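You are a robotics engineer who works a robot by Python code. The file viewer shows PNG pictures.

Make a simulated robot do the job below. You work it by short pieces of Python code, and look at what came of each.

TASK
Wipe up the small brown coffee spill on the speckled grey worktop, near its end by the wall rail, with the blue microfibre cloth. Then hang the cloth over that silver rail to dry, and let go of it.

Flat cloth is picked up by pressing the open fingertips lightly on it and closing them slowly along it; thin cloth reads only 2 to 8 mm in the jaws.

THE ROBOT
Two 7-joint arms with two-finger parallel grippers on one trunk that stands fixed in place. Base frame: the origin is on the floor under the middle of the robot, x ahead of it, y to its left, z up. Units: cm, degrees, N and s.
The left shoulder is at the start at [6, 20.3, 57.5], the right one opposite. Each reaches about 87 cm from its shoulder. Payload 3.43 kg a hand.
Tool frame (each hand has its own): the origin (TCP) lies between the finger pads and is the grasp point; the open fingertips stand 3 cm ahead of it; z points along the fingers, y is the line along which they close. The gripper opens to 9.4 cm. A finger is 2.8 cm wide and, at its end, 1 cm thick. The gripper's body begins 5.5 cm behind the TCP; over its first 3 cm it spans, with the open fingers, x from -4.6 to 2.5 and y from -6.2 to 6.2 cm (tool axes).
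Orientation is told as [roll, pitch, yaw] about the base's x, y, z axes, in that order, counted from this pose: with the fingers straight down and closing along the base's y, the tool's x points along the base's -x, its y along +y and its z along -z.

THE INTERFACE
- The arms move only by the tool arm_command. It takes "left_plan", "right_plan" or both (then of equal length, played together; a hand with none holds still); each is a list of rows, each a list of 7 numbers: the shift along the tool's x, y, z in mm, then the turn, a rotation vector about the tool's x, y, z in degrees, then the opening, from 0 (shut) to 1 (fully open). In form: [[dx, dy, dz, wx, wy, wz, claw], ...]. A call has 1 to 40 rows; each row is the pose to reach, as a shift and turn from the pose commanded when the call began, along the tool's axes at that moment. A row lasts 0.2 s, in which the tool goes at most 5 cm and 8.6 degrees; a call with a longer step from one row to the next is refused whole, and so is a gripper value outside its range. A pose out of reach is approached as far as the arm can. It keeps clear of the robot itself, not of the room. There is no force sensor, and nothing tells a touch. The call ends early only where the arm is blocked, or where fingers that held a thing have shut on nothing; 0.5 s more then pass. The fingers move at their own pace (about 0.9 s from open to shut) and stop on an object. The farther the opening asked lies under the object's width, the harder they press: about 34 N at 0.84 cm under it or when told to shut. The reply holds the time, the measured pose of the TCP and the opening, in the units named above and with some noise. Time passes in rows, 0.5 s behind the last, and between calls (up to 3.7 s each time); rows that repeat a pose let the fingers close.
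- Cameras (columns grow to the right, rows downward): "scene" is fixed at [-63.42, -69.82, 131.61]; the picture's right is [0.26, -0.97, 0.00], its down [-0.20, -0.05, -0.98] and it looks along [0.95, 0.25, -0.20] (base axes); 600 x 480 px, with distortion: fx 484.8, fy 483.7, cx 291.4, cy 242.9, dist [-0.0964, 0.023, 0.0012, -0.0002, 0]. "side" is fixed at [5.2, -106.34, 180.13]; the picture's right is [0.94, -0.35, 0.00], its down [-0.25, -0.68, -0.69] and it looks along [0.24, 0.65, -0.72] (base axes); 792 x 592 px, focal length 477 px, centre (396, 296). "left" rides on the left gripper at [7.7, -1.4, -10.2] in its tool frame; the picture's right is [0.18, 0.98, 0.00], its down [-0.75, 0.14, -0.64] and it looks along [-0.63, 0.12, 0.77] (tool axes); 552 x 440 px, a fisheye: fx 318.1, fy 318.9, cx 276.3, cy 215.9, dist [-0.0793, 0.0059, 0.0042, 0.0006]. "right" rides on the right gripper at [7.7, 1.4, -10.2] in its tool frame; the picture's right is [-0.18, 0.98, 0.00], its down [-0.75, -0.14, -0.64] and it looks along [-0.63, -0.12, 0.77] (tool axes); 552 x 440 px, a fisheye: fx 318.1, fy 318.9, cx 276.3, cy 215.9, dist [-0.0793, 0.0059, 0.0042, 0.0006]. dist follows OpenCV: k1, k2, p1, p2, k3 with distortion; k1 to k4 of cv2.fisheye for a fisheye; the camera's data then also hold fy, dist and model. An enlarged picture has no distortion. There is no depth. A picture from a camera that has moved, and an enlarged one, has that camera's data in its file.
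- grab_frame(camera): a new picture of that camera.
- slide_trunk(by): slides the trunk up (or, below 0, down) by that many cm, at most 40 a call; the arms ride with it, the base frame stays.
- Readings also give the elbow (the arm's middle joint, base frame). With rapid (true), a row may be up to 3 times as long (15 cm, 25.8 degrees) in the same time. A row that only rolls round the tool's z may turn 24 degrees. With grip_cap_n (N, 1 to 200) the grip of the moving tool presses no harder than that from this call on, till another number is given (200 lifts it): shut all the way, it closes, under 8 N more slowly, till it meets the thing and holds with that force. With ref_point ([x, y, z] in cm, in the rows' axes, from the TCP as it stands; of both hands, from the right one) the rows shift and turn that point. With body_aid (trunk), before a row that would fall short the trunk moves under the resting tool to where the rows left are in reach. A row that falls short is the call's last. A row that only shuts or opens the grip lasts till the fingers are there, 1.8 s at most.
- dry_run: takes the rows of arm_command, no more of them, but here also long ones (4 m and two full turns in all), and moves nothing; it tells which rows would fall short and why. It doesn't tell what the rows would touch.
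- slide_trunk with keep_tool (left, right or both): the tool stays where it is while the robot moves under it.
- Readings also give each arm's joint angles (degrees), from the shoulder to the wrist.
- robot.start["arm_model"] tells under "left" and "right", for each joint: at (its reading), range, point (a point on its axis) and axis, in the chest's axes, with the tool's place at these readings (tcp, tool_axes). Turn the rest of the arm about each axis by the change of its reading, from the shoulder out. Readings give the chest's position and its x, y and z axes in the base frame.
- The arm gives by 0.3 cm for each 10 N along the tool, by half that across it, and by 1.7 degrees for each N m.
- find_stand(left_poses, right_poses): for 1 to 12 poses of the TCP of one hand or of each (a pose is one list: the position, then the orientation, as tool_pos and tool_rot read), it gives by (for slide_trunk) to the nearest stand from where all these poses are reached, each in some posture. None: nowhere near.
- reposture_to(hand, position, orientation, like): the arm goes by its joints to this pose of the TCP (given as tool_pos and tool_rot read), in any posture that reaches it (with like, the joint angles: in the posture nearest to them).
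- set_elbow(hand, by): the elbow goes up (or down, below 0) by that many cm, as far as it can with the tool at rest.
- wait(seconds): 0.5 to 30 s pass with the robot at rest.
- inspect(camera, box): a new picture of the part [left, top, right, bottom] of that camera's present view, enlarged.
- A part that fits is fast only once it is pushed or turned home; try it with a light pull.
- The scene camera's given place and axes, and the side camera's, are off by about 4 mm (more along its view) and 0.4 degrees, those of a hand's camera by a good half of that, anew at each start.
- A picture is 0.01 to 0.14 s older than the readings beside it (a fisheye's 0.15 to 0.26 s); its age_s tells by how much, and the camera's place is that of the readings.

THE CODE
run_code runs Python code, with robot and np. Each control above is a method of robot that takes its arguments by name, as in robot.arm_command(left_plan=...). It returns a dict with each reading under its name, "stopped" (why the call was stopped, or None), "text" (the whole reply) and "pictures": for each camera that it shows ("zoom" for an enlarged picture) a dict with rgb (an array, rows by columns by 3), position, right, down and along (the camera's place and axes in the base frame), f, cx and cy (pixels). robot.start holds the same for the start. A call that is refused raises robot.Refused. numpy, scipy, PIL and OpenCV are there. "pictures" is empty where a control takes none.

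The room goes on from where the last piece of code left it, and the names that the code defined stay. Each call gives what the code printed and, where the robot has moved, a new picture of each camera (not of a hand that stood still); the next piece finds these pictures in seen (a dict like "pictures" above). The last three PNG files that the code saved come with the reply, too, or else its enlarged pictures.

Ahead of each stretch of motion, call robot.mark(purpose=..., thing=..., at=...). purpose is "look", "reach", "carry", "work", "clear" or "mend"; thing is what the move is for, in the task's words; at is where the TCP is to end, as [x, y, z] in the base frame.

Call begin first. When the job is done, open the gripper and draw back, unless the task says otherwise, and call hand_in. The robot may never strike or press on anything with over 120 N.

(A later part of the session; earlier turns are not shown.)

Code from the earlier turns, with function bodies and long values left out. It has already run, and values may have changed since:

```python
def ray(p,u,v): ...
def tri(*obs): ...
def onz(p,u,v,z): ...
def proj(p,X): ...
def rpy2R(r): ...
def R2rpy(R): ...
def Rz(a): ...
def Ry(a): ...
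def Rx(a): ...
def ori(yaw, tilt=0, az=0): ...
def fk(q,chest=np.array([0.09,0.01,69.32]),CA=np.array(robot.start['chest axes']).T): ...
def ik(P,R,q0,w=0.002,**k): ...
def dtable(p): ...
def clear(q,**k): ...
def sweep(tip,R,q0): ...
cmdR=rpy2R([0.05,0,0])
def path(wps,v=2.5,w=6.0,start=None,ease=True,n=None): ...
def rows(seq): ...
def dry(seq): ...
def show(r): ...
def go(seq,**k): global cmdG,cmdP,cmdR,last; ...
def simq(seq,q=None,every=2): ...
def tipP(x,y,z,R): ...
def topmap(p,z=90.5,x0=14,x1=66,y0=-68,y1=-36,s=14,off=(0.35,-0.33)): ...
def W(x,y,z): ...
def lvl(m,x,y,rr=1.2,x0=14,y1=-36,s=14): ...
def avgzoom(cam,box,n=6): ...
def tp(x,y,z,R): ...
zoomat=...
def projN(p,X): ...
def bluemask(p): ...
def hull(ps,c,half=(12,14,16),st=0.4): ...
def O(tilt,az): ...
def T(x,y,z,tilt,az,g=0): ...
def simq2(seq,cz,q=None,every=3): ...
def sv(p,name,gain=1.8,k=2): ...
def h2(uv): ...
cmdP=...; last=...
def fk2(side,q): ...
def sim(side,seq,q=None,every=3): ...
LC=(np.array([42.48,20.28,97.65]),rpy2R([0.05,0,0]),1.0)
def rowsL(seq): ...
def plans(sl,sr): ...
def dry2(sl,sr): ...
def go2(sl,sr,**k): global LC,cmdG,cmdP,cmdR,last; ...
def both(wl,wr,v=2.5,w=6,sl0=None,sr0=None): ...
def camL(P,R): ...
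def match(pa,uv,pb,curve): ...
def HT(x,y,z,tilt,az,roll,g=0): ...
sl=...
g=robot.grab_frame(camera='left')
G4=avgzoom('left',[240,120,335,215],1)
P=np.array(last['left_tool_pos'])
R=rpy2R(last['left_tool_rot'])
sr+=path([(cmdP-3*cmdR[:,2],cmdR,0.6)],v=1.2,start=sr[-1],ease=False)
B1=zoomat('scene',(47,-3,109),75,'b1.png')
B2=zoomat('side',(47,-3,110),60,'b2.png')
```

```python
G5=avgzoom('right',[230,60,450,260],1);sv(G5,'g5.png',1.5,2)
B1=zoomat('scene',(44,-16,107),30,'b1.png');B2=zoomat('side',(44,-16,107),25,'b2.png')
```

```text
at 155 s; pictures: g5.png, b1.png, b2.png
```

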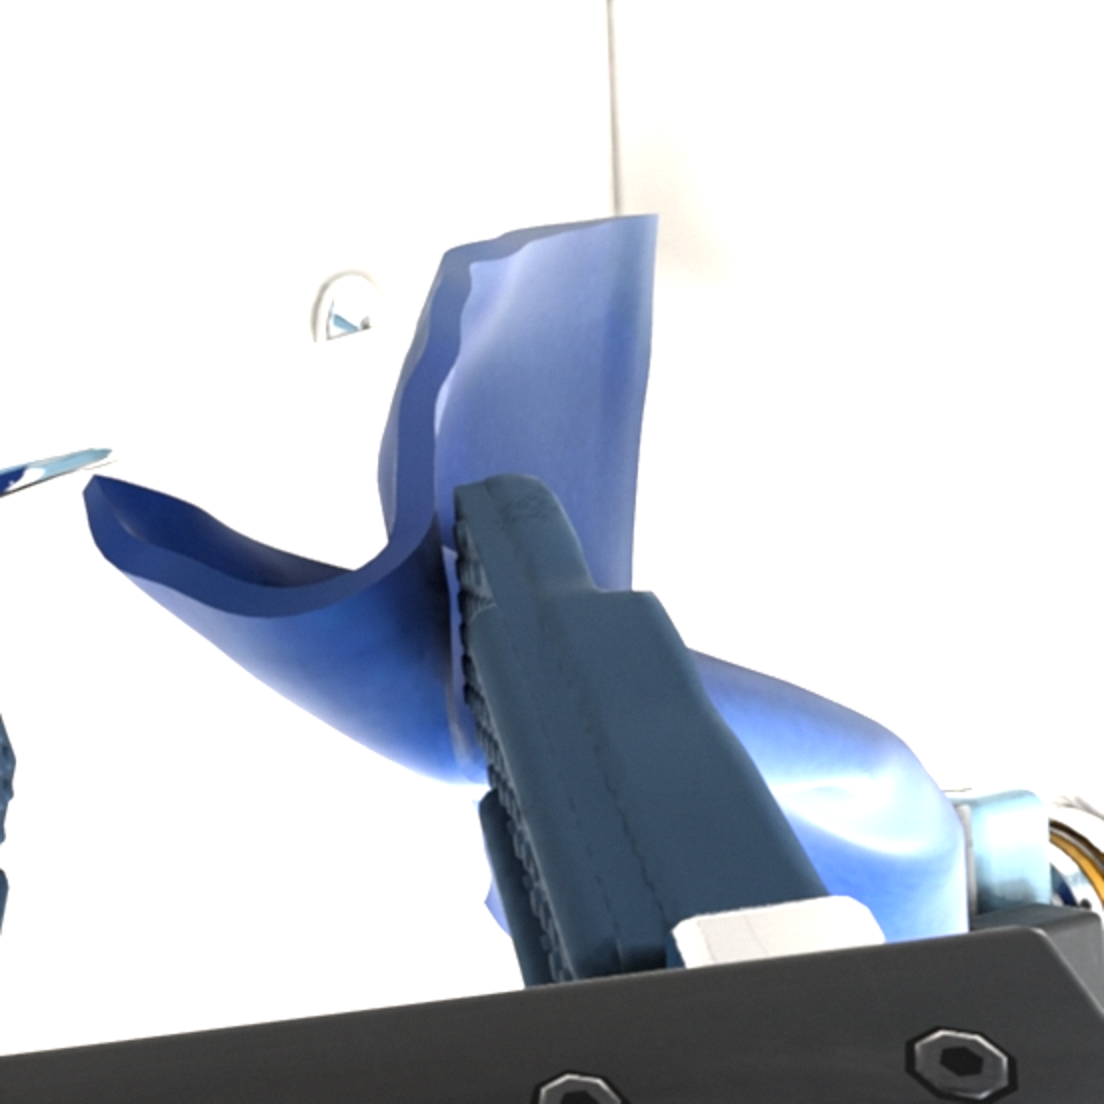

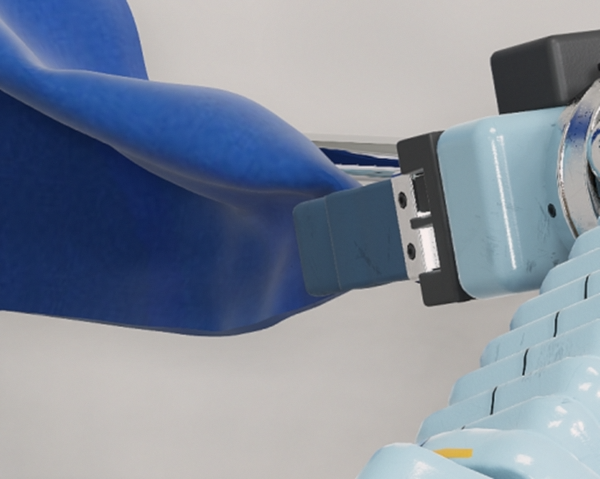

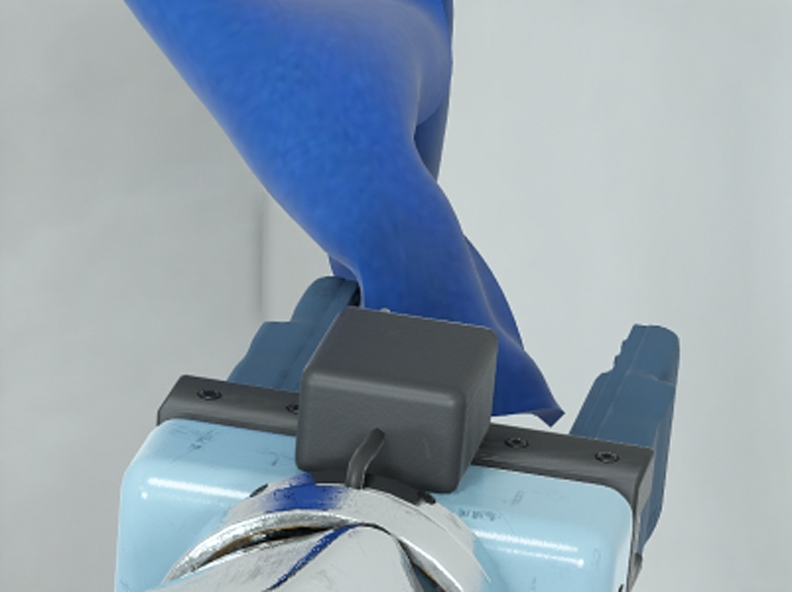

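```python
sr=path([HT(42.5,-21.5,106.5,77,55,0,0.75),HT(42.5,-21.5,103.5,80,55,0,0.75)],v=1.3)
t=dry2(None,sr);print(t);sim('right',sr)
robot.mark(purpose='mend',thing='blue microfibre cloth',at=[float(x) for x in sr[-1][0].round(1)])
r=go2(None,sr)
```

```text
every row is in reach
r 0 [ 42.3 -22.1 108.5] [-19. -13. -16.  84.  40.  68. -63.] 0.0 el [  2. -34. 101.] wr [ 31. -38. 114.]
r 3 [ 40.8 -23.9 106.7] [-19. -17. -20.  90.  43.  67. -68.] 0.0 el [ -0. -35. 100.] wr [ 29. -40. 111.]
r 6 [ 40.8 -23.9 104. ] [-20. -19. -22.  98.  47.  63. -75.] 0.0 el [ -1. -36. 100.] wr [ 29. -40. 108.]
t 156.5 stopped None pos [40.7, -23.88, 104.03] rot [-1.3, -79.8, 56.2] w 7.09 q [-19.8, -19.9, -21.5, 97.8, 46.0, 63.2, -74.3] elbow [-1.52, -35.49, 99.69] chest [0.07, -0.02, 69.32]
   cmd [ 40.81 -23.92 104.02] [ -0. -80.  55.] err [-0.11  0.04  0.01] clear 8.7 10.9 10.4
L pos [45.18, 0.48, 125.34] rot [84.0, 14.7, -146.6] w 0.75 q [-40.5, 13.8, -1.2, 41.2, 14.1, 58.1, -129.2] elbow [14.88, 24.61, 102.49] err [-0.11  0.04  0.03] 0.3
at 157 s; pictures: scene, right, side
```

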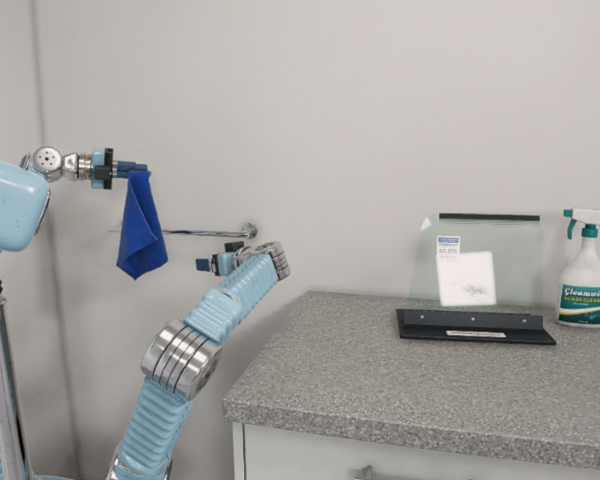

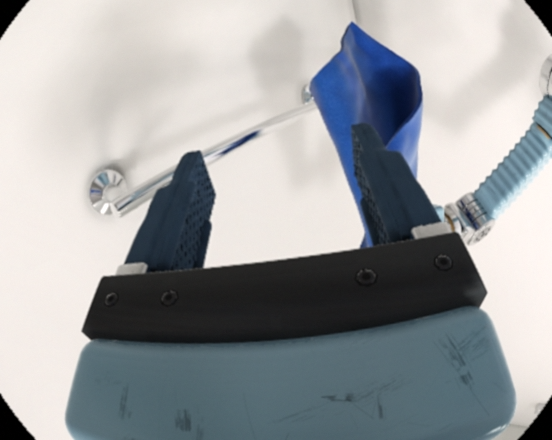

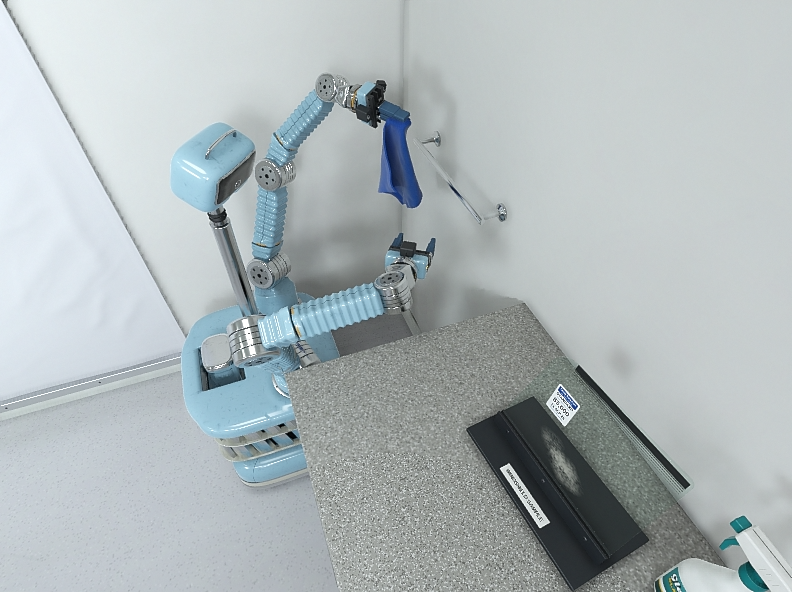

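```python
B1=zoomat('scene',(47,-2,109),75,'b1.png');B2=zoomat('side',(47,-2,110),60,'b2.png')
L=robot.grab_frame(camera='left')['pictures']['left'];sv(L,'l.png',1.3,1)
```

```text
at 162 s; pictures: b1.png, b2.png, l.png
```

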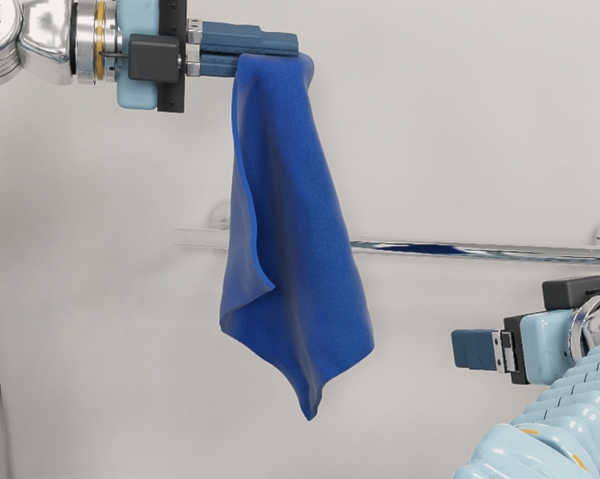

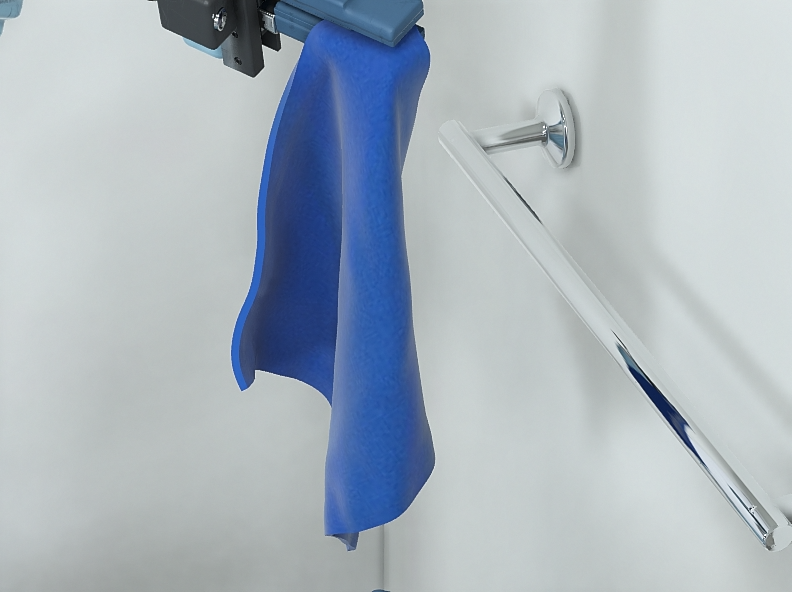

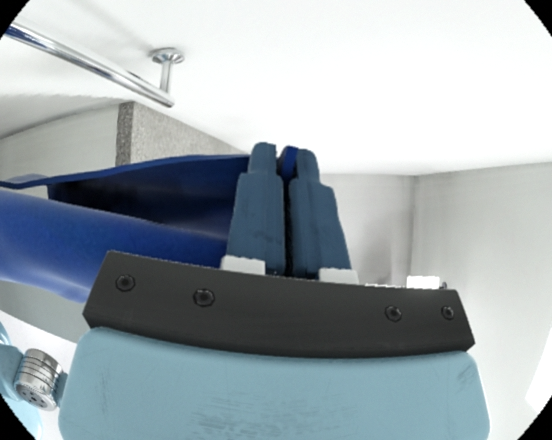

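```python
G5=avgzoom('right',[290,10,470,220],1);sv(G5,'g5.png',1.4,2)
X,e=tri((B1,274,287),(B2,243,390));print('corner',X,e,(proj(G5,X)*2).round())
def match1(pa,uv,pb,curve):
    cs=np.array(curve,float);t=np.linspace(0,len(cs)-1,200);c=np.stack([np.interp(t,range(len(cs)),cs[:,i]) for i in (0,1)],1)
    res=[tri((pa,*uv),(pb,*x)) for x in c];return min(res,key=lambda a:a[1][0])
cur=[(243,390),(235,360),(240,325),(255,285),(262,240),(263,190),(275,130),(295,65)]
for uv in [(264,275),(255,255),(253,230),(250,200),(238,160),(234,110)]:
    X,e=match1(B1,uv,B2,cur);print('edge',X,e,(proj(G5,X)*2).round())
for a,b in [((221,326),(254,372)),((309,421),(350,550))]:
    X,e=tri((B1,*a),(B2,*b));print(X,e,(proj(G5,X)*2).round())
```

```text
corner [ 37.33  -4.51 107.67] [0.36, 0.36] [647. 816.]
edge [ 37.22  -4.04 108.34] [0.0, 0.0] [654. 837.]
edge [ 37.29  -3.32 109.87] [0.01, 0.01] [650. 887.]
edge [ 37.93  -2.89 111.69] [0.01, 0.01] [618. 945.]
edge [ 39.07  -2.03 113.86] [0.0, 0.0] [573. 999.]
edge [ 39.91  -0.64 116.86] [0.01, 0.01] [ 548. 1063.]
edge [ 41.21   0.27 120.63] [0.01, 0.01] [ 507. 1140.]
[ 40.32   2.62 103.53] [0.49, 0.49] [595. 579.]
[43.82 -3.08 94.53] [0.01, 0.01] [387. 193.]
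at 166 s; pictures: g5.png
```

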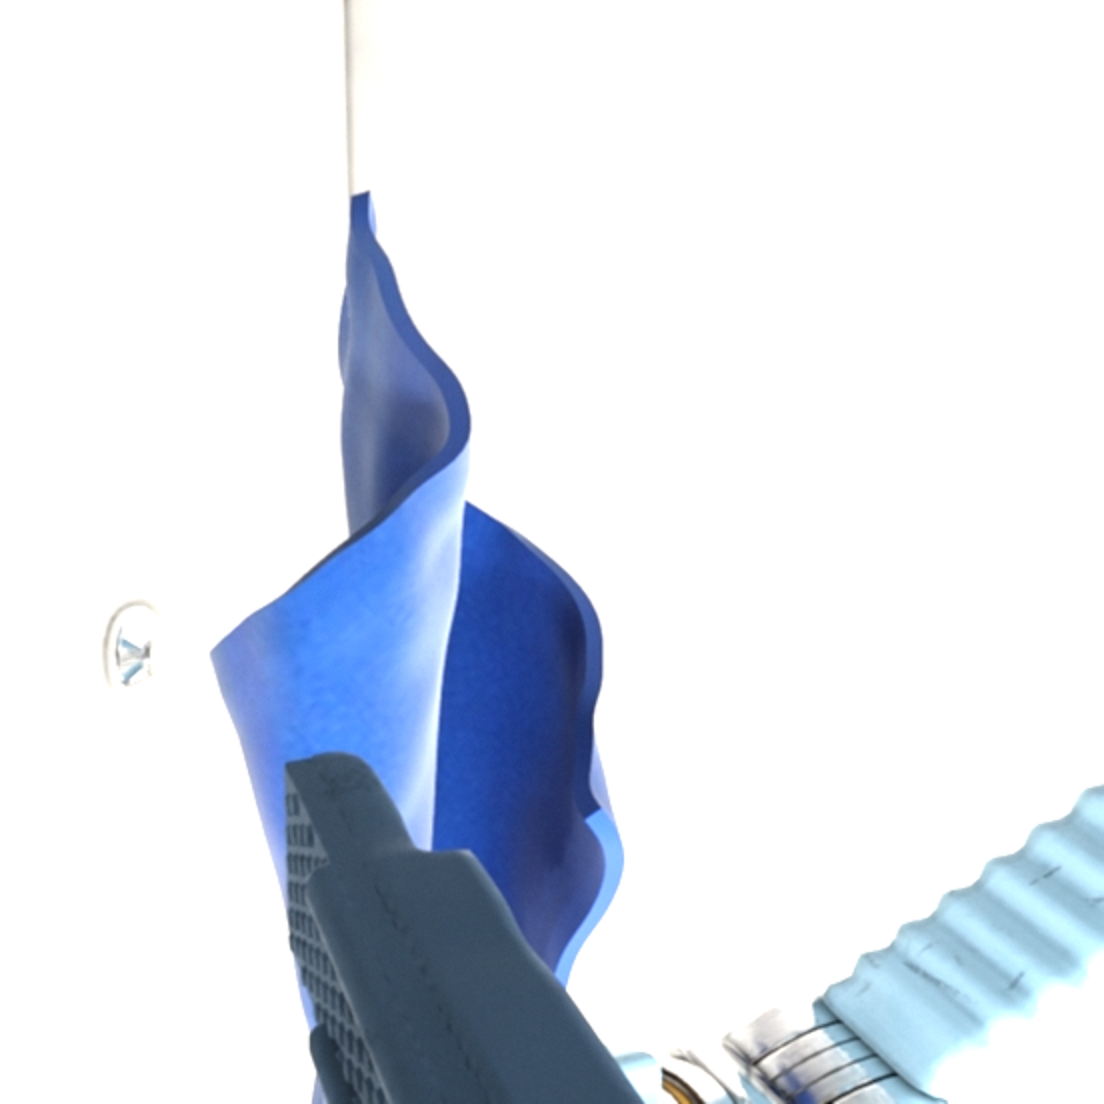

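```python
print(tri((B1,274,287),(B2,243,390),(G5,*h2((593,815)))),tri((B1,274,287),(G5,*h2((593,815)))))
Pg,Rg,_=HT(38.8,-1.3,107.7,84,70,0)
sr=path([(Pg-7*Rg[:,2],Rg,0.5),(Pg,Rg,0.5)],v=1.6,w=5)
t=dry2(None,sr);print(len(sr),t);sim('right',sr)
if t.startswith('every'):
    robot.mark(purpose='mend',thing='blue microfibre cloth',at=[float(x) for x in Pg.round(1)])
    r=go2(None,sr)
    B1=zoomat('scene',(39,-3,109),50,'b1.png');B2=zoomat('side',(39,-3,109),40,'b2.png')
```

```text
(array([ 37.93,  -4.25, 107.56]), [0.33, 0.67, 0.61]) (array([ 38.37,  -4.31, 107.45]), [0.31, 0.31])
16 every row is in reach
r 0 [ 40.4 -23.5 104.3] [-20. -20. -22.  98.  46.  63. -74.] 0.0 el [ -1. -36.  99.] wr [ 29. -40. 108.]
r 3 [ 37.7 -19.9 106.5] [-21. -22. -16.  99.  46.  63. -70.] 0.0 el [ -3. -36.  99.] wr [ 27. -37. 110.]
r 6 [ 36.  -15.7 108.1] [-23. -22. -12.  99.  48.  62. -68.] 0.0 el [ -2. -36.  99.] wr [ 27. -34. 111.]
r 9 [ 35.4 -11.5 108.7] [-26. -20.  -9. 100.  50.  60. -69.] 0.0 el [ -1. -36. 100.] wr [ 28. -30. 111.]
r 12 [ 36.2  -7.1 108.6] [-28. -17.  -5. 101.  52.  54. -69.] 0.0 el [  0. -35. 100.] wr [ 29. -26. 111.]
r 15 [ 37.8  -4.1 108. ] [-29. -13.  -4. 101.  53.  49. -70.] 0.0 el [  2. -34. 101.] wr [ 31. -23. 110.]
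t 173.4 stopped None pos [37.58, -3.95, 108.09] rot [2.0, -83.9, 67.8] w 4.67 q [-27.2, -13.6, -1.6, 100.8, 53.1, 49.3, -69.5] elbow [2.35, -33.8, 100.76] chest [0.07, 0.01, 69.27]
   cmd [ 37.78  -4.1  108.01] [  0. -84.  70.] err [-0.2   0.15  0.08] clear 9.6 11.8 11.8
L pos [45.17, 0.53, 125.34] rot [84.0, 14.7, -146.6] w 0.75 q [-40.6, 13.9, -1.2, 41.0, 14.0, 58.3, -129.1] elbow [15.1, 24.26, 102.46] err [-0.12  0.09  0.03] 0.3
at 173 s; pictures: scene, right, side, b1.png, b2.png
```

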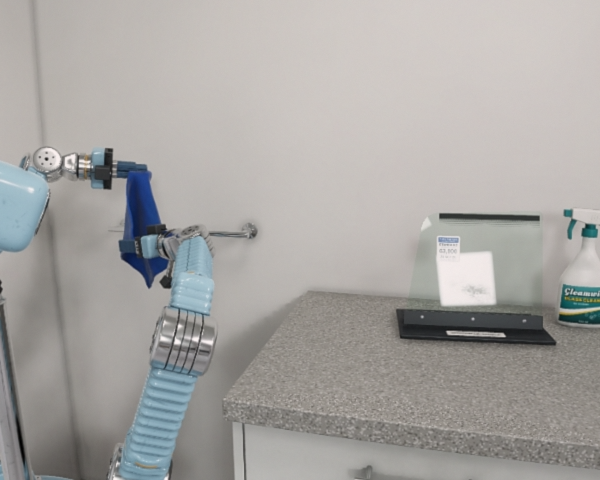

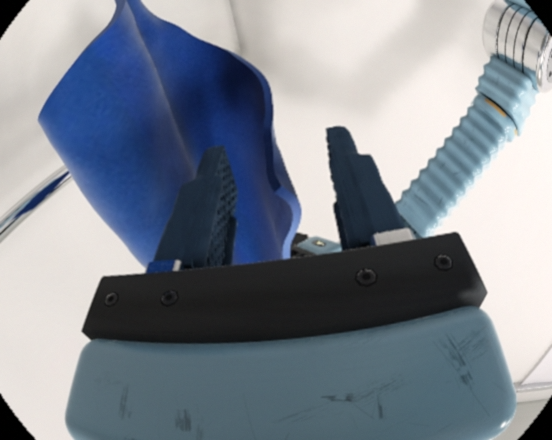

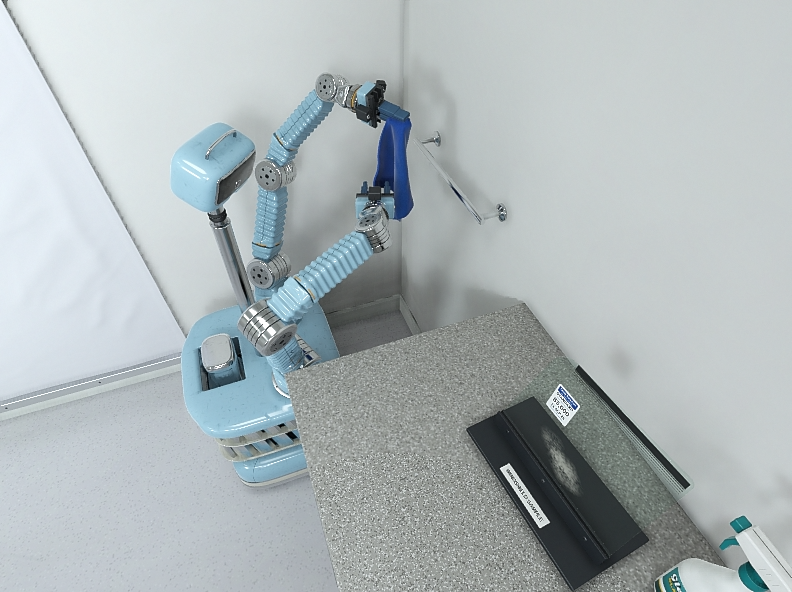

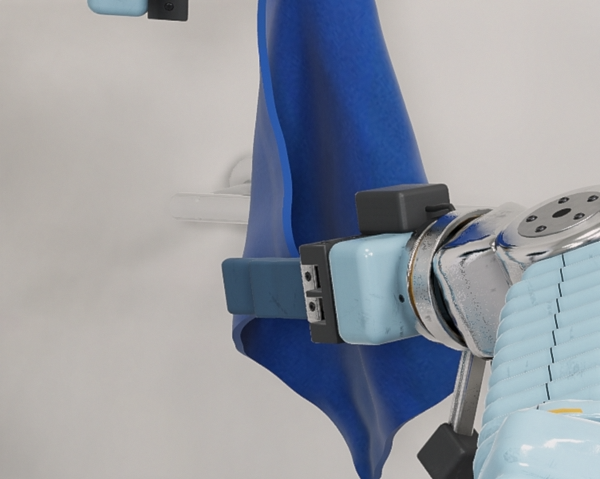

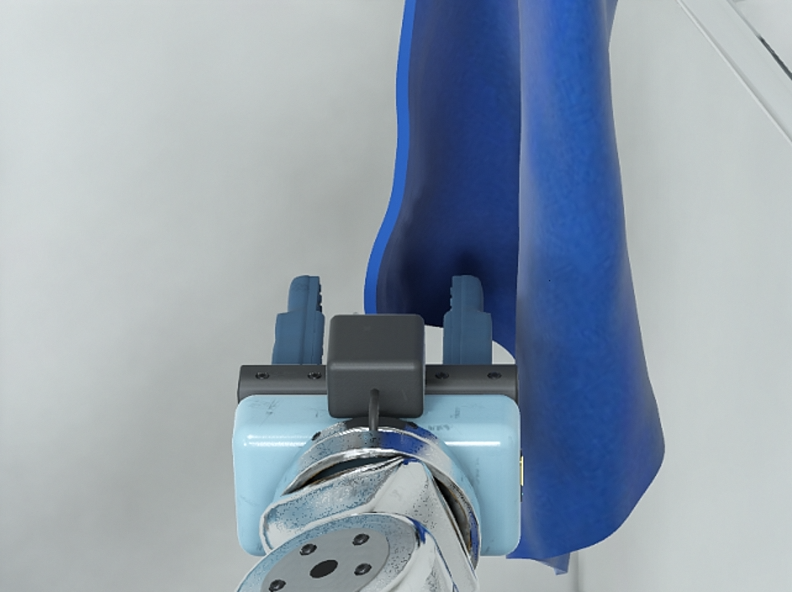

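```python
r=go2(None,[(cmdP.copy(),cmdR,g) for g in (0.35,0.2,0.1,0,0)])
G5=avgzoom('right',[215,100,345,230],1);sv(G5,'g5.png',2.2,1)
def gap(a,b):
    return round(float(np.linalg.norm(a[0]+a[1]@np.array([-1.4,0,-1.3])-b[0]-b[1]@np.array([-1.4,0,0.5]))),1)
print('now',gap(LC,(cmdP,cmdR)))
sl,sr=both([HT(48,4,126,92,-35,-102),HT(50,7,129,105,-12,-100),HT(53,7,132,115,0,-100)],
           [HT(43,-4.5,114,90,50,25),HT(48,-11,123,102,24,60),HT(52,-12.5,132,115,6,90)],v=2,w=6.5)
print(len(sl),dry2(sl,sr));ql=sim('left',sl);qr=sim('right',sr);print([gap(a,b) for a,b in zip(sl,sr)])
sl2,sr2=both([HT(62.5,7,133,122,0,-100),HT(62.5,7,119,100,0,-100),HT(53,7,108,90,0,-100),HT(54,7,99,90,0,-100)],[HT(62,-12.5,133,122,6,90),HT(62,-12.5,119,100,6,90),HT(53,-12.5,108,90,6,90),HT(54,-12.5,99,90,6,90)],v=4,w=8,sl0=sl[-1],sr0=sr[-1])
print(len(sl2),dry2(sl+sl2,sr+sr2));sim('left',sl2,ql,2);sim('right',sr2,qr,2)
```

```text
t 175.5 stopped None pos [37.57, -3.84, 108.03] rot [-1.7, -83.9, 71.5] w 0.3 q [-27.2, -13.5, -1.6, 100.6, 53.0, 49.3, -69.7] elbow [2.02, -33.89, 100.87] chest [0.07, 0.01, 69.27]
   cmd [ 37.78  -4.1  108.01] [  0. -84.  70.] err [-0.21  0.26  0.02] clear 9.6 11.8 11.8
L pos [45.17, 0.53, 125.34] rot [84.0, 14.7, -146.6] w 0.75 q [-40.6, 13.9, -1.2, 41.0, 14.1, 58.3, -129.1] elbow [15.1, 24.26, 102.46] err [-0.12  0.09  0.03] 0.3
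now 17.2
21 every row is in reach
l 0 [ 45.3   0.8 125.3] [ -41.   13.   -2.   43.   14.   56. -129.] 0.0 el [ 15.  25. 103.] wr [ 33.  17. 127.]
l 3 [ 45.4   3.4 125.5] [ -43.    6.   -3.   54.    5.   46. -122.] 0.0 el [ 11.  27. 103.] wr [ 31.  18. 126.]
l 6 [ 45.5   5.5 125.8] [ -47.    2.   -4.   62.  -12.   38. -107.] 0.0 el [  9.  29. 103.] wr [ 29.  18. 125.]
l 9 [ 45.8   6.6 126.4] [-49.  -0.  -3.  67. -36.  31. -87.] 0.0 el [  9.  30. 103.] wr [ 28.  16. 124.]
l 12 [ 46.5   7.4 127.3] [-50.   0.  -2.  70. -63.  31. -63.] 0.0 el [  9.  29. 103.] wr [ 27.  14. 123.]
l 15 [ 47.4   7.6 128.5] [-52.   3.  -2.  70. -86.  34. -43.] 0.0 el [  9.  28. 103.] wr [ 28.  11. 123.]
l 18 [ 49.4   7.2 130.1] [ -53.    9.   -3.   66. -103.   37.  -30.] 0.0 el [ 11.  25. 103.] wr [ 31.   8. 122.]
l 20 [ 50.3   7.  130.7] [ -53.   11.   -4.   63. -108.   39.  -27.] 0.0 el [ 12.  24. 103.] wr [ 32.   7. 122.]
r 0 [ 38.   -4.2 108.4] [-27. -13.  -2. 100.  53.  49. -71.] 0.0 el [  2. -34. 101.] wr [ 31. -23. 110.]
r 3 [ 39.8  -5.6 111.6] [-26. -14.   2.  97.  45.  38. -74.] 0.0 el [  1. -34. 101.] wr [ 29. -23. 113.]
r 6 [ 41.7  -7.5 115.1] [-22. -15.   8.  94.  34.  28. -77.] 0.0 el [  1. -33. 101.] wr [ 27. -22. 115.]
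r 9 [ 43.4 -10.2 118.5] [-13. -15.  16.  90.  19.  21. -75.] 0.0 el [  1. -32. 101.] wr [ 27. -22. 117.]
r 12 [ 45.1 -12.1 121.9] [  1. -14.  28.  87.   3.  13. -73.] 0.0 el [  1. -30. 102.] wr [ 27. -21. 118.]
r 15 [ 46.8 -12.5 125.5] [ 35. -16.  56.  81. -11.   9. -68.] 0.0 el [  2. -26. 103.] wr [ 28. -18. 120.]
r 18 [ 48.7 -12.8 129.4] [ 63. -22.  74.  73. -15.   5. -70.] 0.0 el [  4. -20. 104.] wr [ 30. -16. 122.]
r 20 [ 49.3 -12.8 130.7] [ 70. -24.  77.  70. -16.   3. -70.] 0.0 el [  5. -18. 104.] wr [ 31. -15. 122.]
[16.9, 16.3, 15.7, 15.3, 15.0, 15.0, 15.1, 15.4, 15.9, 16.5, 17.1, 17.6, 17.8, 17.9, 17.8, 17.7, 17.6, 17.5, 17.2, 17.1, 17.0]
14 every row is in reach
l 0 [ 51.9   7.  130.9] [ -51.   14.   -4.   60. -108.   36.  -26.] 0.0 el [ 14.  23. 103.] wr [ 33.   7. 122.]
l 2 [ 59.3   7.  131.4] [ -43.   26.   -6.   43. -110.   26.  -21.] 0.0 el [ 20.  19. 101.] wr [ 42.   7. 121.]
l 4 [ 59.9   7.  127.4] [ -43.   22.   -5.   52. -103.   30.  -26.] 0.0 el [ 18.  20. 102.] wr [ 41.   7. 120.]
l 6 [ 59.5   7.  118.2] [-44.  15.  -5.  72. -99.  36. -24.] 0.0 el [ 15.  24. 103.] wr [ 39.   7. 115.]
l 8 [ 53.8   7.  112.7] [ -47.    5.   -3.   91. -102.   44.  -18.] 0.0 el [ 10.  28. 103.] wr [ 33.   7. 111.]
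l 10 [ 50.    7.  106.8] [ -49.   -1.   -1.  105. -102.   49.  -12.] 0.0 el [  8.  30. 103.] wr [ 30.   7. 107.]
l 12 [ 50.7   7.  100.2] [ -47.   -1.   -3.  116. -114.   49.    4.] 0.0 el [  8.  30. 103.] wr [ 30.   7. 100.]
l 13 [51.  7. 99.] [ -46.   -0.   -4.  117. -116.   49.    7.] 0.0 el [  9.  30. 103.] wr [30.  7. 99.]
r 0 [ 51.  -12.8 130.9] [ 77. -24.  83.  67. -16.   2. -70.] 0.0 el [  7. -18. 104.] wr [ 33. -15. 122.]
r 2 [ 58.6 -12.8 131.4] [111. -26. 112.  52. -16.  -2. -69.] 0.0 el [ 15. -17. 103.] wr [ 41. -15. 121.]
r 4 [ 59.4 -12.8 128. ] [107. -24. 112.  58. -18.   2. -70.] 0.0 el [ 14. -18. 103.] wr [ 41. -15. 120.]
r 6 [ 59.1 -12.8 118.6] [ 89. -22.  96.  76. -19.   4. -70.] 0.0 el [  9. -19. 104.] wr [ 39. -15. 115.]
r 8 [ 53.8 -12.8 112.8] [ 61. -24.  70.  94. -18.   2. -69.] 0.0 el [  3. -19. 104.] wr [ 34. -15. 111.]
r 10 [ 50.  -12.8 106.8] [ 47. -29.  58. 109. -17.   0. -69.] 0.0 el [ -2. -19. 103.] wr [ 30. -15. 107.]
r 12 [ 50.7 -12.8 100.2] [ 53. -32.  61. 120. -15. -12. -68.] 0.0 el [ -1. -16. 103.] wr [ 30. -15. 100.]
r 13 [ 51.  -12.8  99. ] [ 55. -32.  62. 121. -14. -15. -68.] 0.0 el [ -1. -16. 103.] wr [ 31. -15.  99.]
at 176 s; pictures: scene, right, side, g5.png
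```

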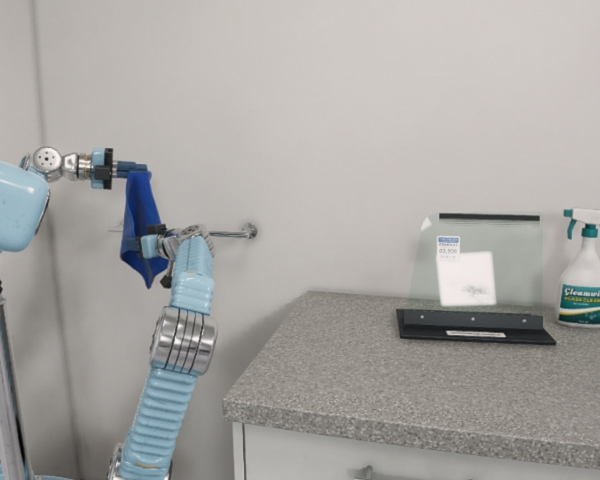

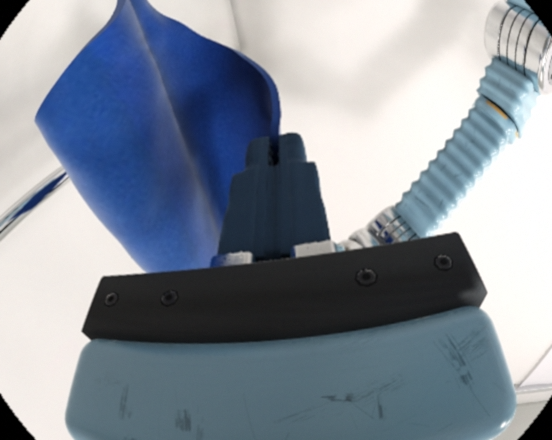

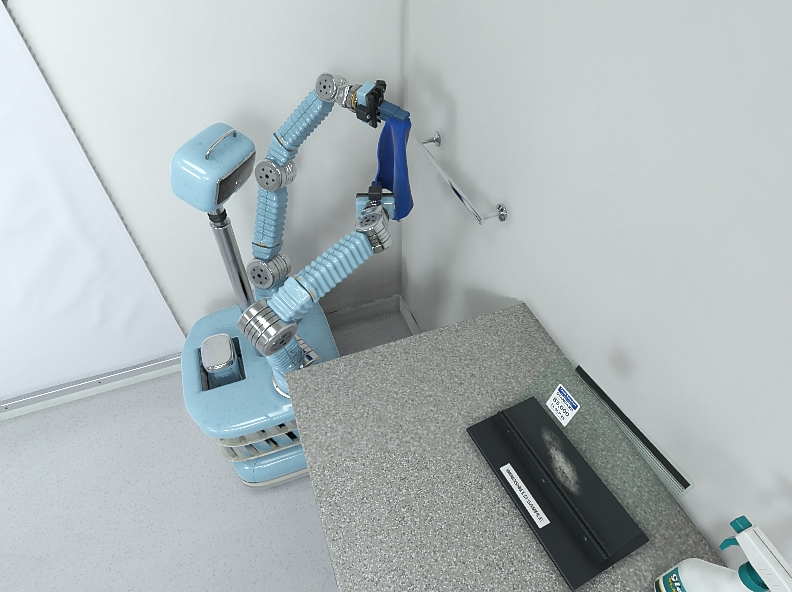

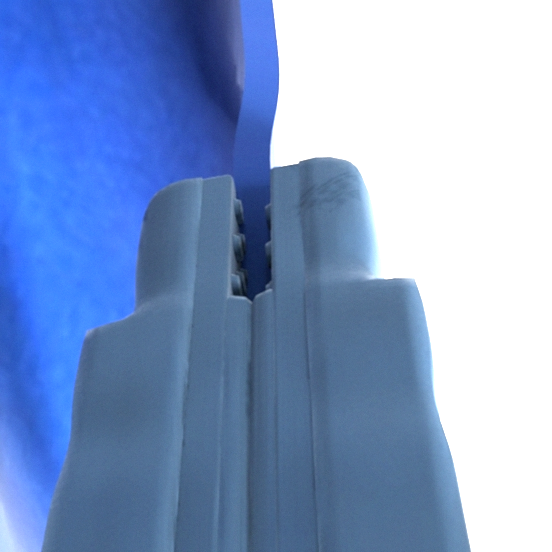

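```python
sl,sr=both([HT(48,4.5,125.5,88,-35,-102),HT(49.5,8.5,126,94,-12,-100),HT(52,9.2,131,108,0,-100)],
           [HT(43,-4,114,80,45,28),HT(47.5,-10,123,86,15,68),HT(51,-10.5,131,108,0,90)],v=2,w=6.5)
t=dry2(sl,sr);print(len(sl),t);ql=sim('left',sl,every=5);qr=sim('right',sr);gs=[gap(a,b) for a,b in zip(sl,sr)];print(gs)
if t.startswith('every') and max(gs)<18.3 and qr[5]>15:
    robot.mark(purpose='carry',thing='blue microfibre cloth',at=[float(x) for x in sr[-1][0].round(1)])
    r=go2(sl,sr)
    B1=zoomat('scene',(52,0,118),75,'b1.png');B2=zoomat('side',(52,0,118),65,'b2.png')
```

```text
21 every row is in reach
l 0 [ 45.3   0.8 125.3] [ -41.   13.   -2.   43.   13.   57. -129.] 0.0 el [ 15.  25. 103.] wr [ 33.  17. 127.]
l 5 [ 45.5   5.4 125.6] [ -47.    4.   -5.   56.   -7.   45. -112.] 0.0 el [ 10.  28. 103.] wr [ 30.  18. 127.]
l 10 [ 45.9   8.2 125.7] [-51.   1.  -4.  64. -41.  40. -83.] 0.0 el [  9.  29. 103.] wr [ 27.  16. 125.]
l 15 [ 47.1   9.2 126.3] [-54.   2.  -3.  69. -75.  42. -54.] 0.0 el [  9.  29. 103.] wr [ 27.  12. 123.]
l 20 [ 49.1   9.2 130.1] [-55.   8.  -5.  63. -94.  42. -41.] 0.0 el [ 11.  25. 103.] wr [ 30.   9. 124.]
r 0 [ 38.   -4.2 108.4] [-27. -13.  -2. 100.  52.  49. -70.] 0.0 el [  2. -34. 101.] wr [ 31. -23. 111.]
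r 3 [ 39.5  -5.  111.5] [-23. -13.   7.  93.  34.  43. -62.] 0.0 el [  2. -33. 101.] wr [ 28. -22. 115.]
r 6 [ 41.1  -6.3 114.9] [-16. -12.  18.  86.  11.  39. -53.] 0.0 el [  2. -32. 102.] wr [ 26. -20. 119.]
r 9 [ 42.5  -8.5 118.3] [ -9. -10.  28.  78. -12.  42. -47.] 0.0 el [  3. -31. 102.] wr [ 25. -19. 122.]
r 12 [ 44.  -10.5 121.8] [ -6.  -6.  36.  72. -36.  45. -44.] 0.0 el [  5. -30. 103.] wr [ 25. -17. 124.]
r 15 [ 45.6 -10.8 125.3] [ -8.  -1.  43.  69. -65.  47. -38.] 0.0 el [  8. -29. 103.] wr [ 25. -14. 125.]
r 18 [ 47.5 -10.6 128.9] [-13.   5.  44.  66. -92.  47. -33.] 0.0 el [ 11. -28. 103.] wr [ 28. -11. 124.]
r 20 [ 48.1 -10.5 130.1] [ -14.    8.   44.   65. -101.   47.  -32.] 0.0 el [ 12. -28. 103.] wr [ 29. -11. 124.]
[16.9, 16.4, 15.8, 15.3, 14.9, 14.7, 14.6, 14.7, 15.1, 15.7, 16.4, 17.0, 17.4, 17.5, 17.4, 17.3, 17.3, 17.2, 17.1, 17.0, 17.0]
t 180.6 stopped None pos [47.77, -10.18, 130.07] rot [-107.9, -0.2, 90.0] w 0.26 q [-14.1, 8.0, 45.4, 64.5, -101.3, 48.3, -32.5] elbow [12.15, -27.64, 102.67] chest [0.08, 0.02, 69.27]
   cmd [ 48.15 -10.5  130.07] [-108.   -0.   90.] err [-0.38  0.32 -0.  ] clear 14.6 17.0 17.0
L pos [49.06, 9.18, 130.17] rot [108.4, 9.3, -87.0] w 0.75 q [-55.0, 8.3, -4.8, 62.3, -93.3, 41.7, -41.2] elbow [11.25, 25.04, 103.22] err [-0.09 -0.02  0.1 ] 0.3
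at 181 s; pictures: scene, right, left, side, b1.png, b2.png
```

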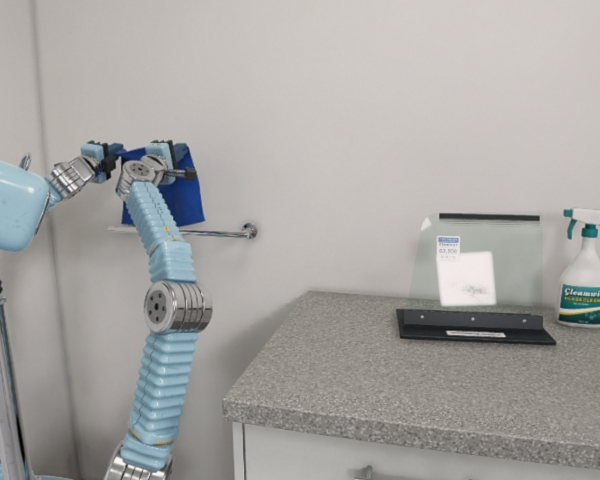

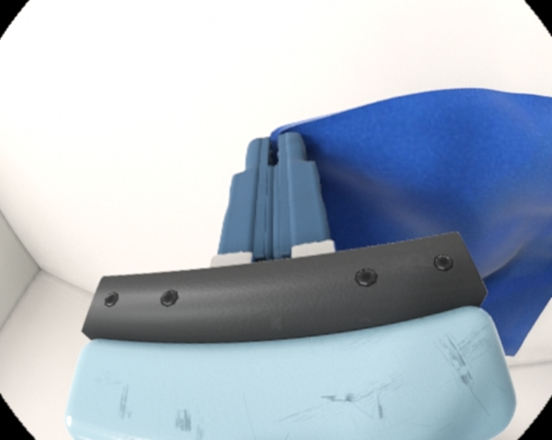

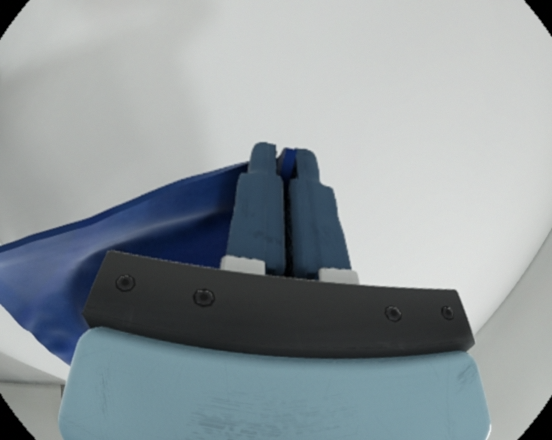

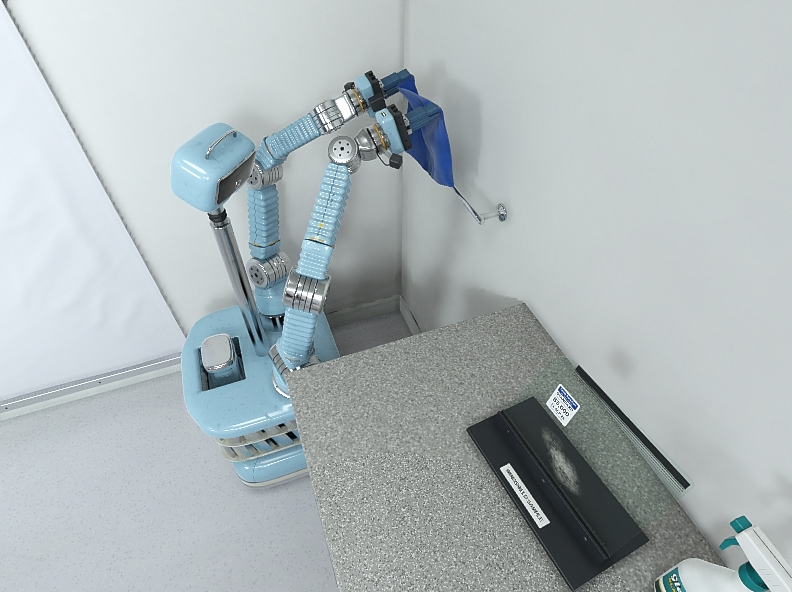

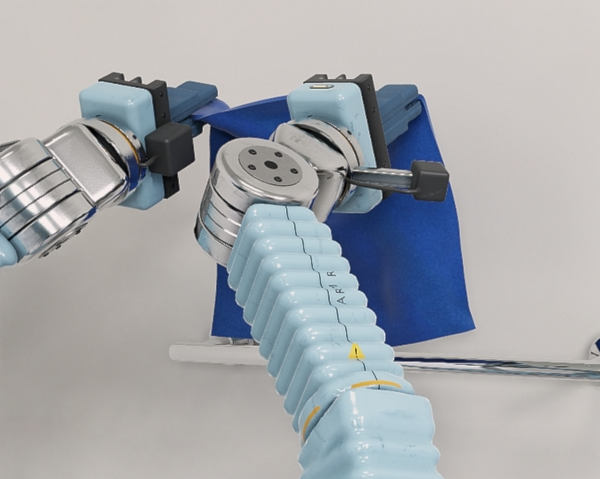

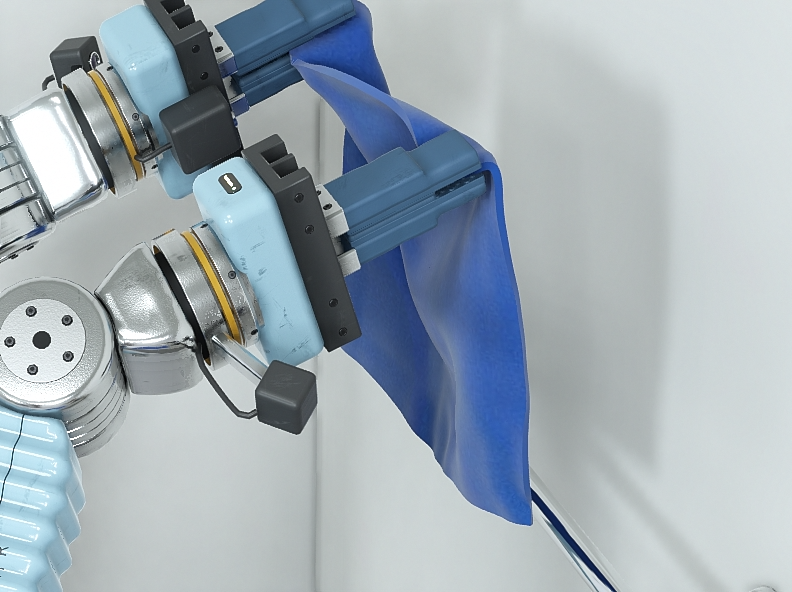

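```python
print('right low',tri((B1,475,328),(B2,531,524)))
print('left low',tri((B1,212,336),(seen['right'],511,355)))
print('hem',match1(B1,(400,345),B2,[(531,524),(480,510),(450,478),(433,450),(400,405),(350,355)]))
print([onz(B2,*uv,108.5) for uv in [(480,510),(450,478),(433,450),(400,405),(350,355)]])
G5=avgzoom('right',[215,100,345,230],1);sv(G5,'g5.png',1.0,1)
B3=zoomat('side',(50,-4,130),25,'b3.png')
```

```text
right low (array([ 54.51, -14.24, 110.97]), [0.07, 0.07])
left low (array([ 51.3 ,   9.95, 109.95]), [0.32, 0.32])
hem (array([ 53.39,  -7.6 , 109.32]), [0.01, 0.01])
[array([ 54.12,  -8.49, 108.5 ]), array([ 53.83,  -4.77, 108.5 ]), array([ 54.09,  -1.6 , 108.5 ]), array([ 54.2 ,   3.83, 108.5 ]), array([ 53.53,  10.53, 108.5 ])]
at 182 s; pictures: g5.png, b3.png
```

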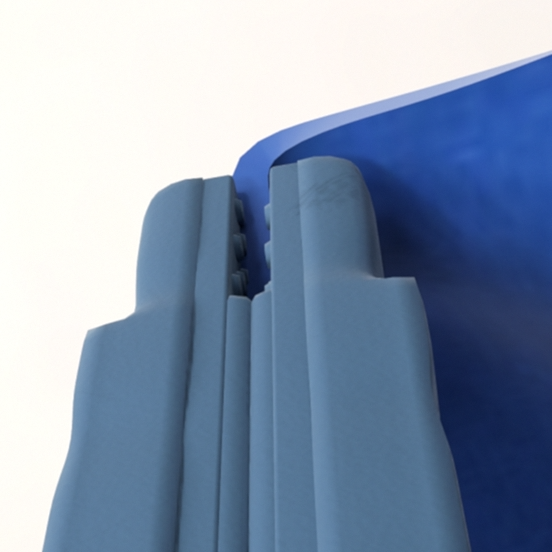

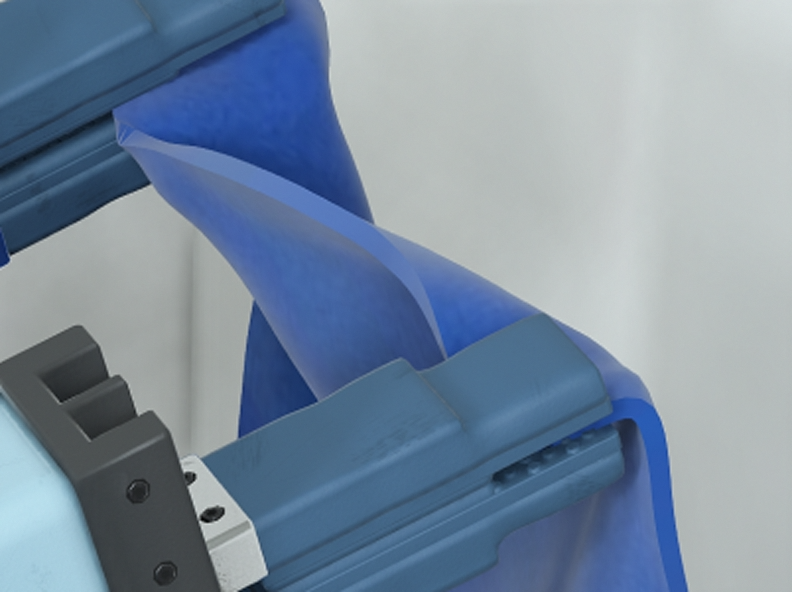

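```python
sl,sr=both([HT(62.8,9.2,131.2,116,0,-100)],[HT(61.6,-10.5,131.2,116,0,90)],v=1.2,w=5)
a,b=both([HT(63.1,9.2,126,108,0,-100),HT(62.8,9.2,118,96,0,-100)],[HT(61.8,-10.5,126,108,0,90),HT(61.6,-10.5,118,96,0,90)],v=1.2,w=5,sl0=sl[-1],sr0=sr[-1])
sl+=a;sr+=b
t=dry2(sl,sr);print(len(sl),t);ql=sim('left',sl,every=4);qr=sim('right',sr,every=4);print(max(gap(a,b) for a,b in zip(sl,sr)))
if t.startswith('every'):
    robot.mark(purpose='carry',thing='blue microfibre cloth',at=[float(x) for x in sr[-1][0].round(1)])
    r=go2(sl,sr)
    B1=zoomat('scene',(60,0,108),65,'b1.png');B2=zoomat('side',(60,0,108),60,'b2.png')
```

```text
25 every row is in reach
l 0 [ 49.5   9.2 130.1] [-54.   9.  -5.  62. -94.  41. -40.] 0.0 el [ 11.  25. 103.] wr [ 30.   9. 124.]
l 4 [ 53.5   9.2 130. ] [-51.  13.  -8.  58. -97.  34. -35.] 0.0 el [ 14.  23. 103.] wr [ 34.   9. 123.]
l 8 [ 57.9   9.2 129.9] [-46.  20.  -9.  51. -99.  28. -30.] 0.0 el [ 17.  21. 102.] wr [ 39.   9. 121.]
l 12 [ 60.1   9.2 129.6] [ -44.   23.  -10.   47. -100.   25.  -28.] 0.0 el [ 19.  20. 102.] wr [ 42.   9. 121.]
l 16 [ 60.2   9.2 125.4] [-44.  19. -10.  57. -97.  28. -29.] 0.0 el [ 17.  22. 102.] wr [ 41.   9. 119.]
l 20 [ 60.1   9.2 121. ] [-45.  15.  -9.  66. -93.  32. -31.] 0.0 el [ 15.  23. 103.] wr [ 40.   9. 117.]
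l 24 [ 59.8   9.2 117.7] [-45.  13.  -9.  71. -89.  34. -32.] 0.0 el [ 14.  24. 103.] wr [ 39.   9. 116.]
r 0 [ 48.5 -10.5 130.1] [ -13.    8.   45.   65. -102.   47.  -32.] 0.0 el [ 13. -28. 103.] wr [ 29. -11. 124.]
r 4 [ 52.4 -10.5 130. ] [ -13.   13.   44.   61. -109.   43.  -28.] 0.0 el [ 15. -27. 102.] wr [ 33. -11. 123.]
r 8 [ 56.8 -10.5 129.9] [ -14.   19.   42.   55. -116.   38.  -25.] 0.0 el [ 19. -26. 101.] wr [ 38. -11. 121.]
r 12 [ 58.9 -10.5 129.6] [ -14.   22.   42.   52. -119.   36.  -23.] 0.0 el [ 21. -25. 100.] wr [ 40. -11. 121.]
r 16 [ 58.9 -10.5 125.4] [ -10.   18.   42.   61. -113.   39.  -23.] 0.0 el [ 19. -27. 101.] wr [ 40. -11. 119.]
r 20 [ 58.8 -10.5 121. ] [  -7.   15.   42.   69. -105.   41.  -23.] 0.0 el [ 17. -28. 101.] wr [ 39. -11. 117.]
r 24 [ 58.6 -10.5 117.7] [  -5.   13.   41.   74. -100.   43.  -23.] 0.0 el [ 16. -28. 102.] wr [ 38. -11. 116.]
17.0
t 187.7 stopped None pos [58.56, -10.47, 117.73] rot [-96.2, 0.0, 90.2] w 0.26 q [-4.9, 12.2, 42.1, 74.6, -100.2, 42.8, -22.9] elbow [15.49, -28.41, 101.61] chest [0.11, 0.02, 69.33]
   cmd [ 58.62 -10.5  117.69] [-96.  -0.  90.] err [-0.06  0.03  0.04] clear 13.9 15.8 15.8
L pos [59.83, 9.28, 117.86] rot [96.2, 9.8, -89.0] w 0.75 q [-49.2, 13.0, -14.2, 71.1, -88.0, 33.4, -32.5] elbow [13.84, 24.02, 102.81] err [0.01 0.08 0.17] 0.2
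at 188 s; pictures: scene, right, left, side, b1.png, b2.png
```

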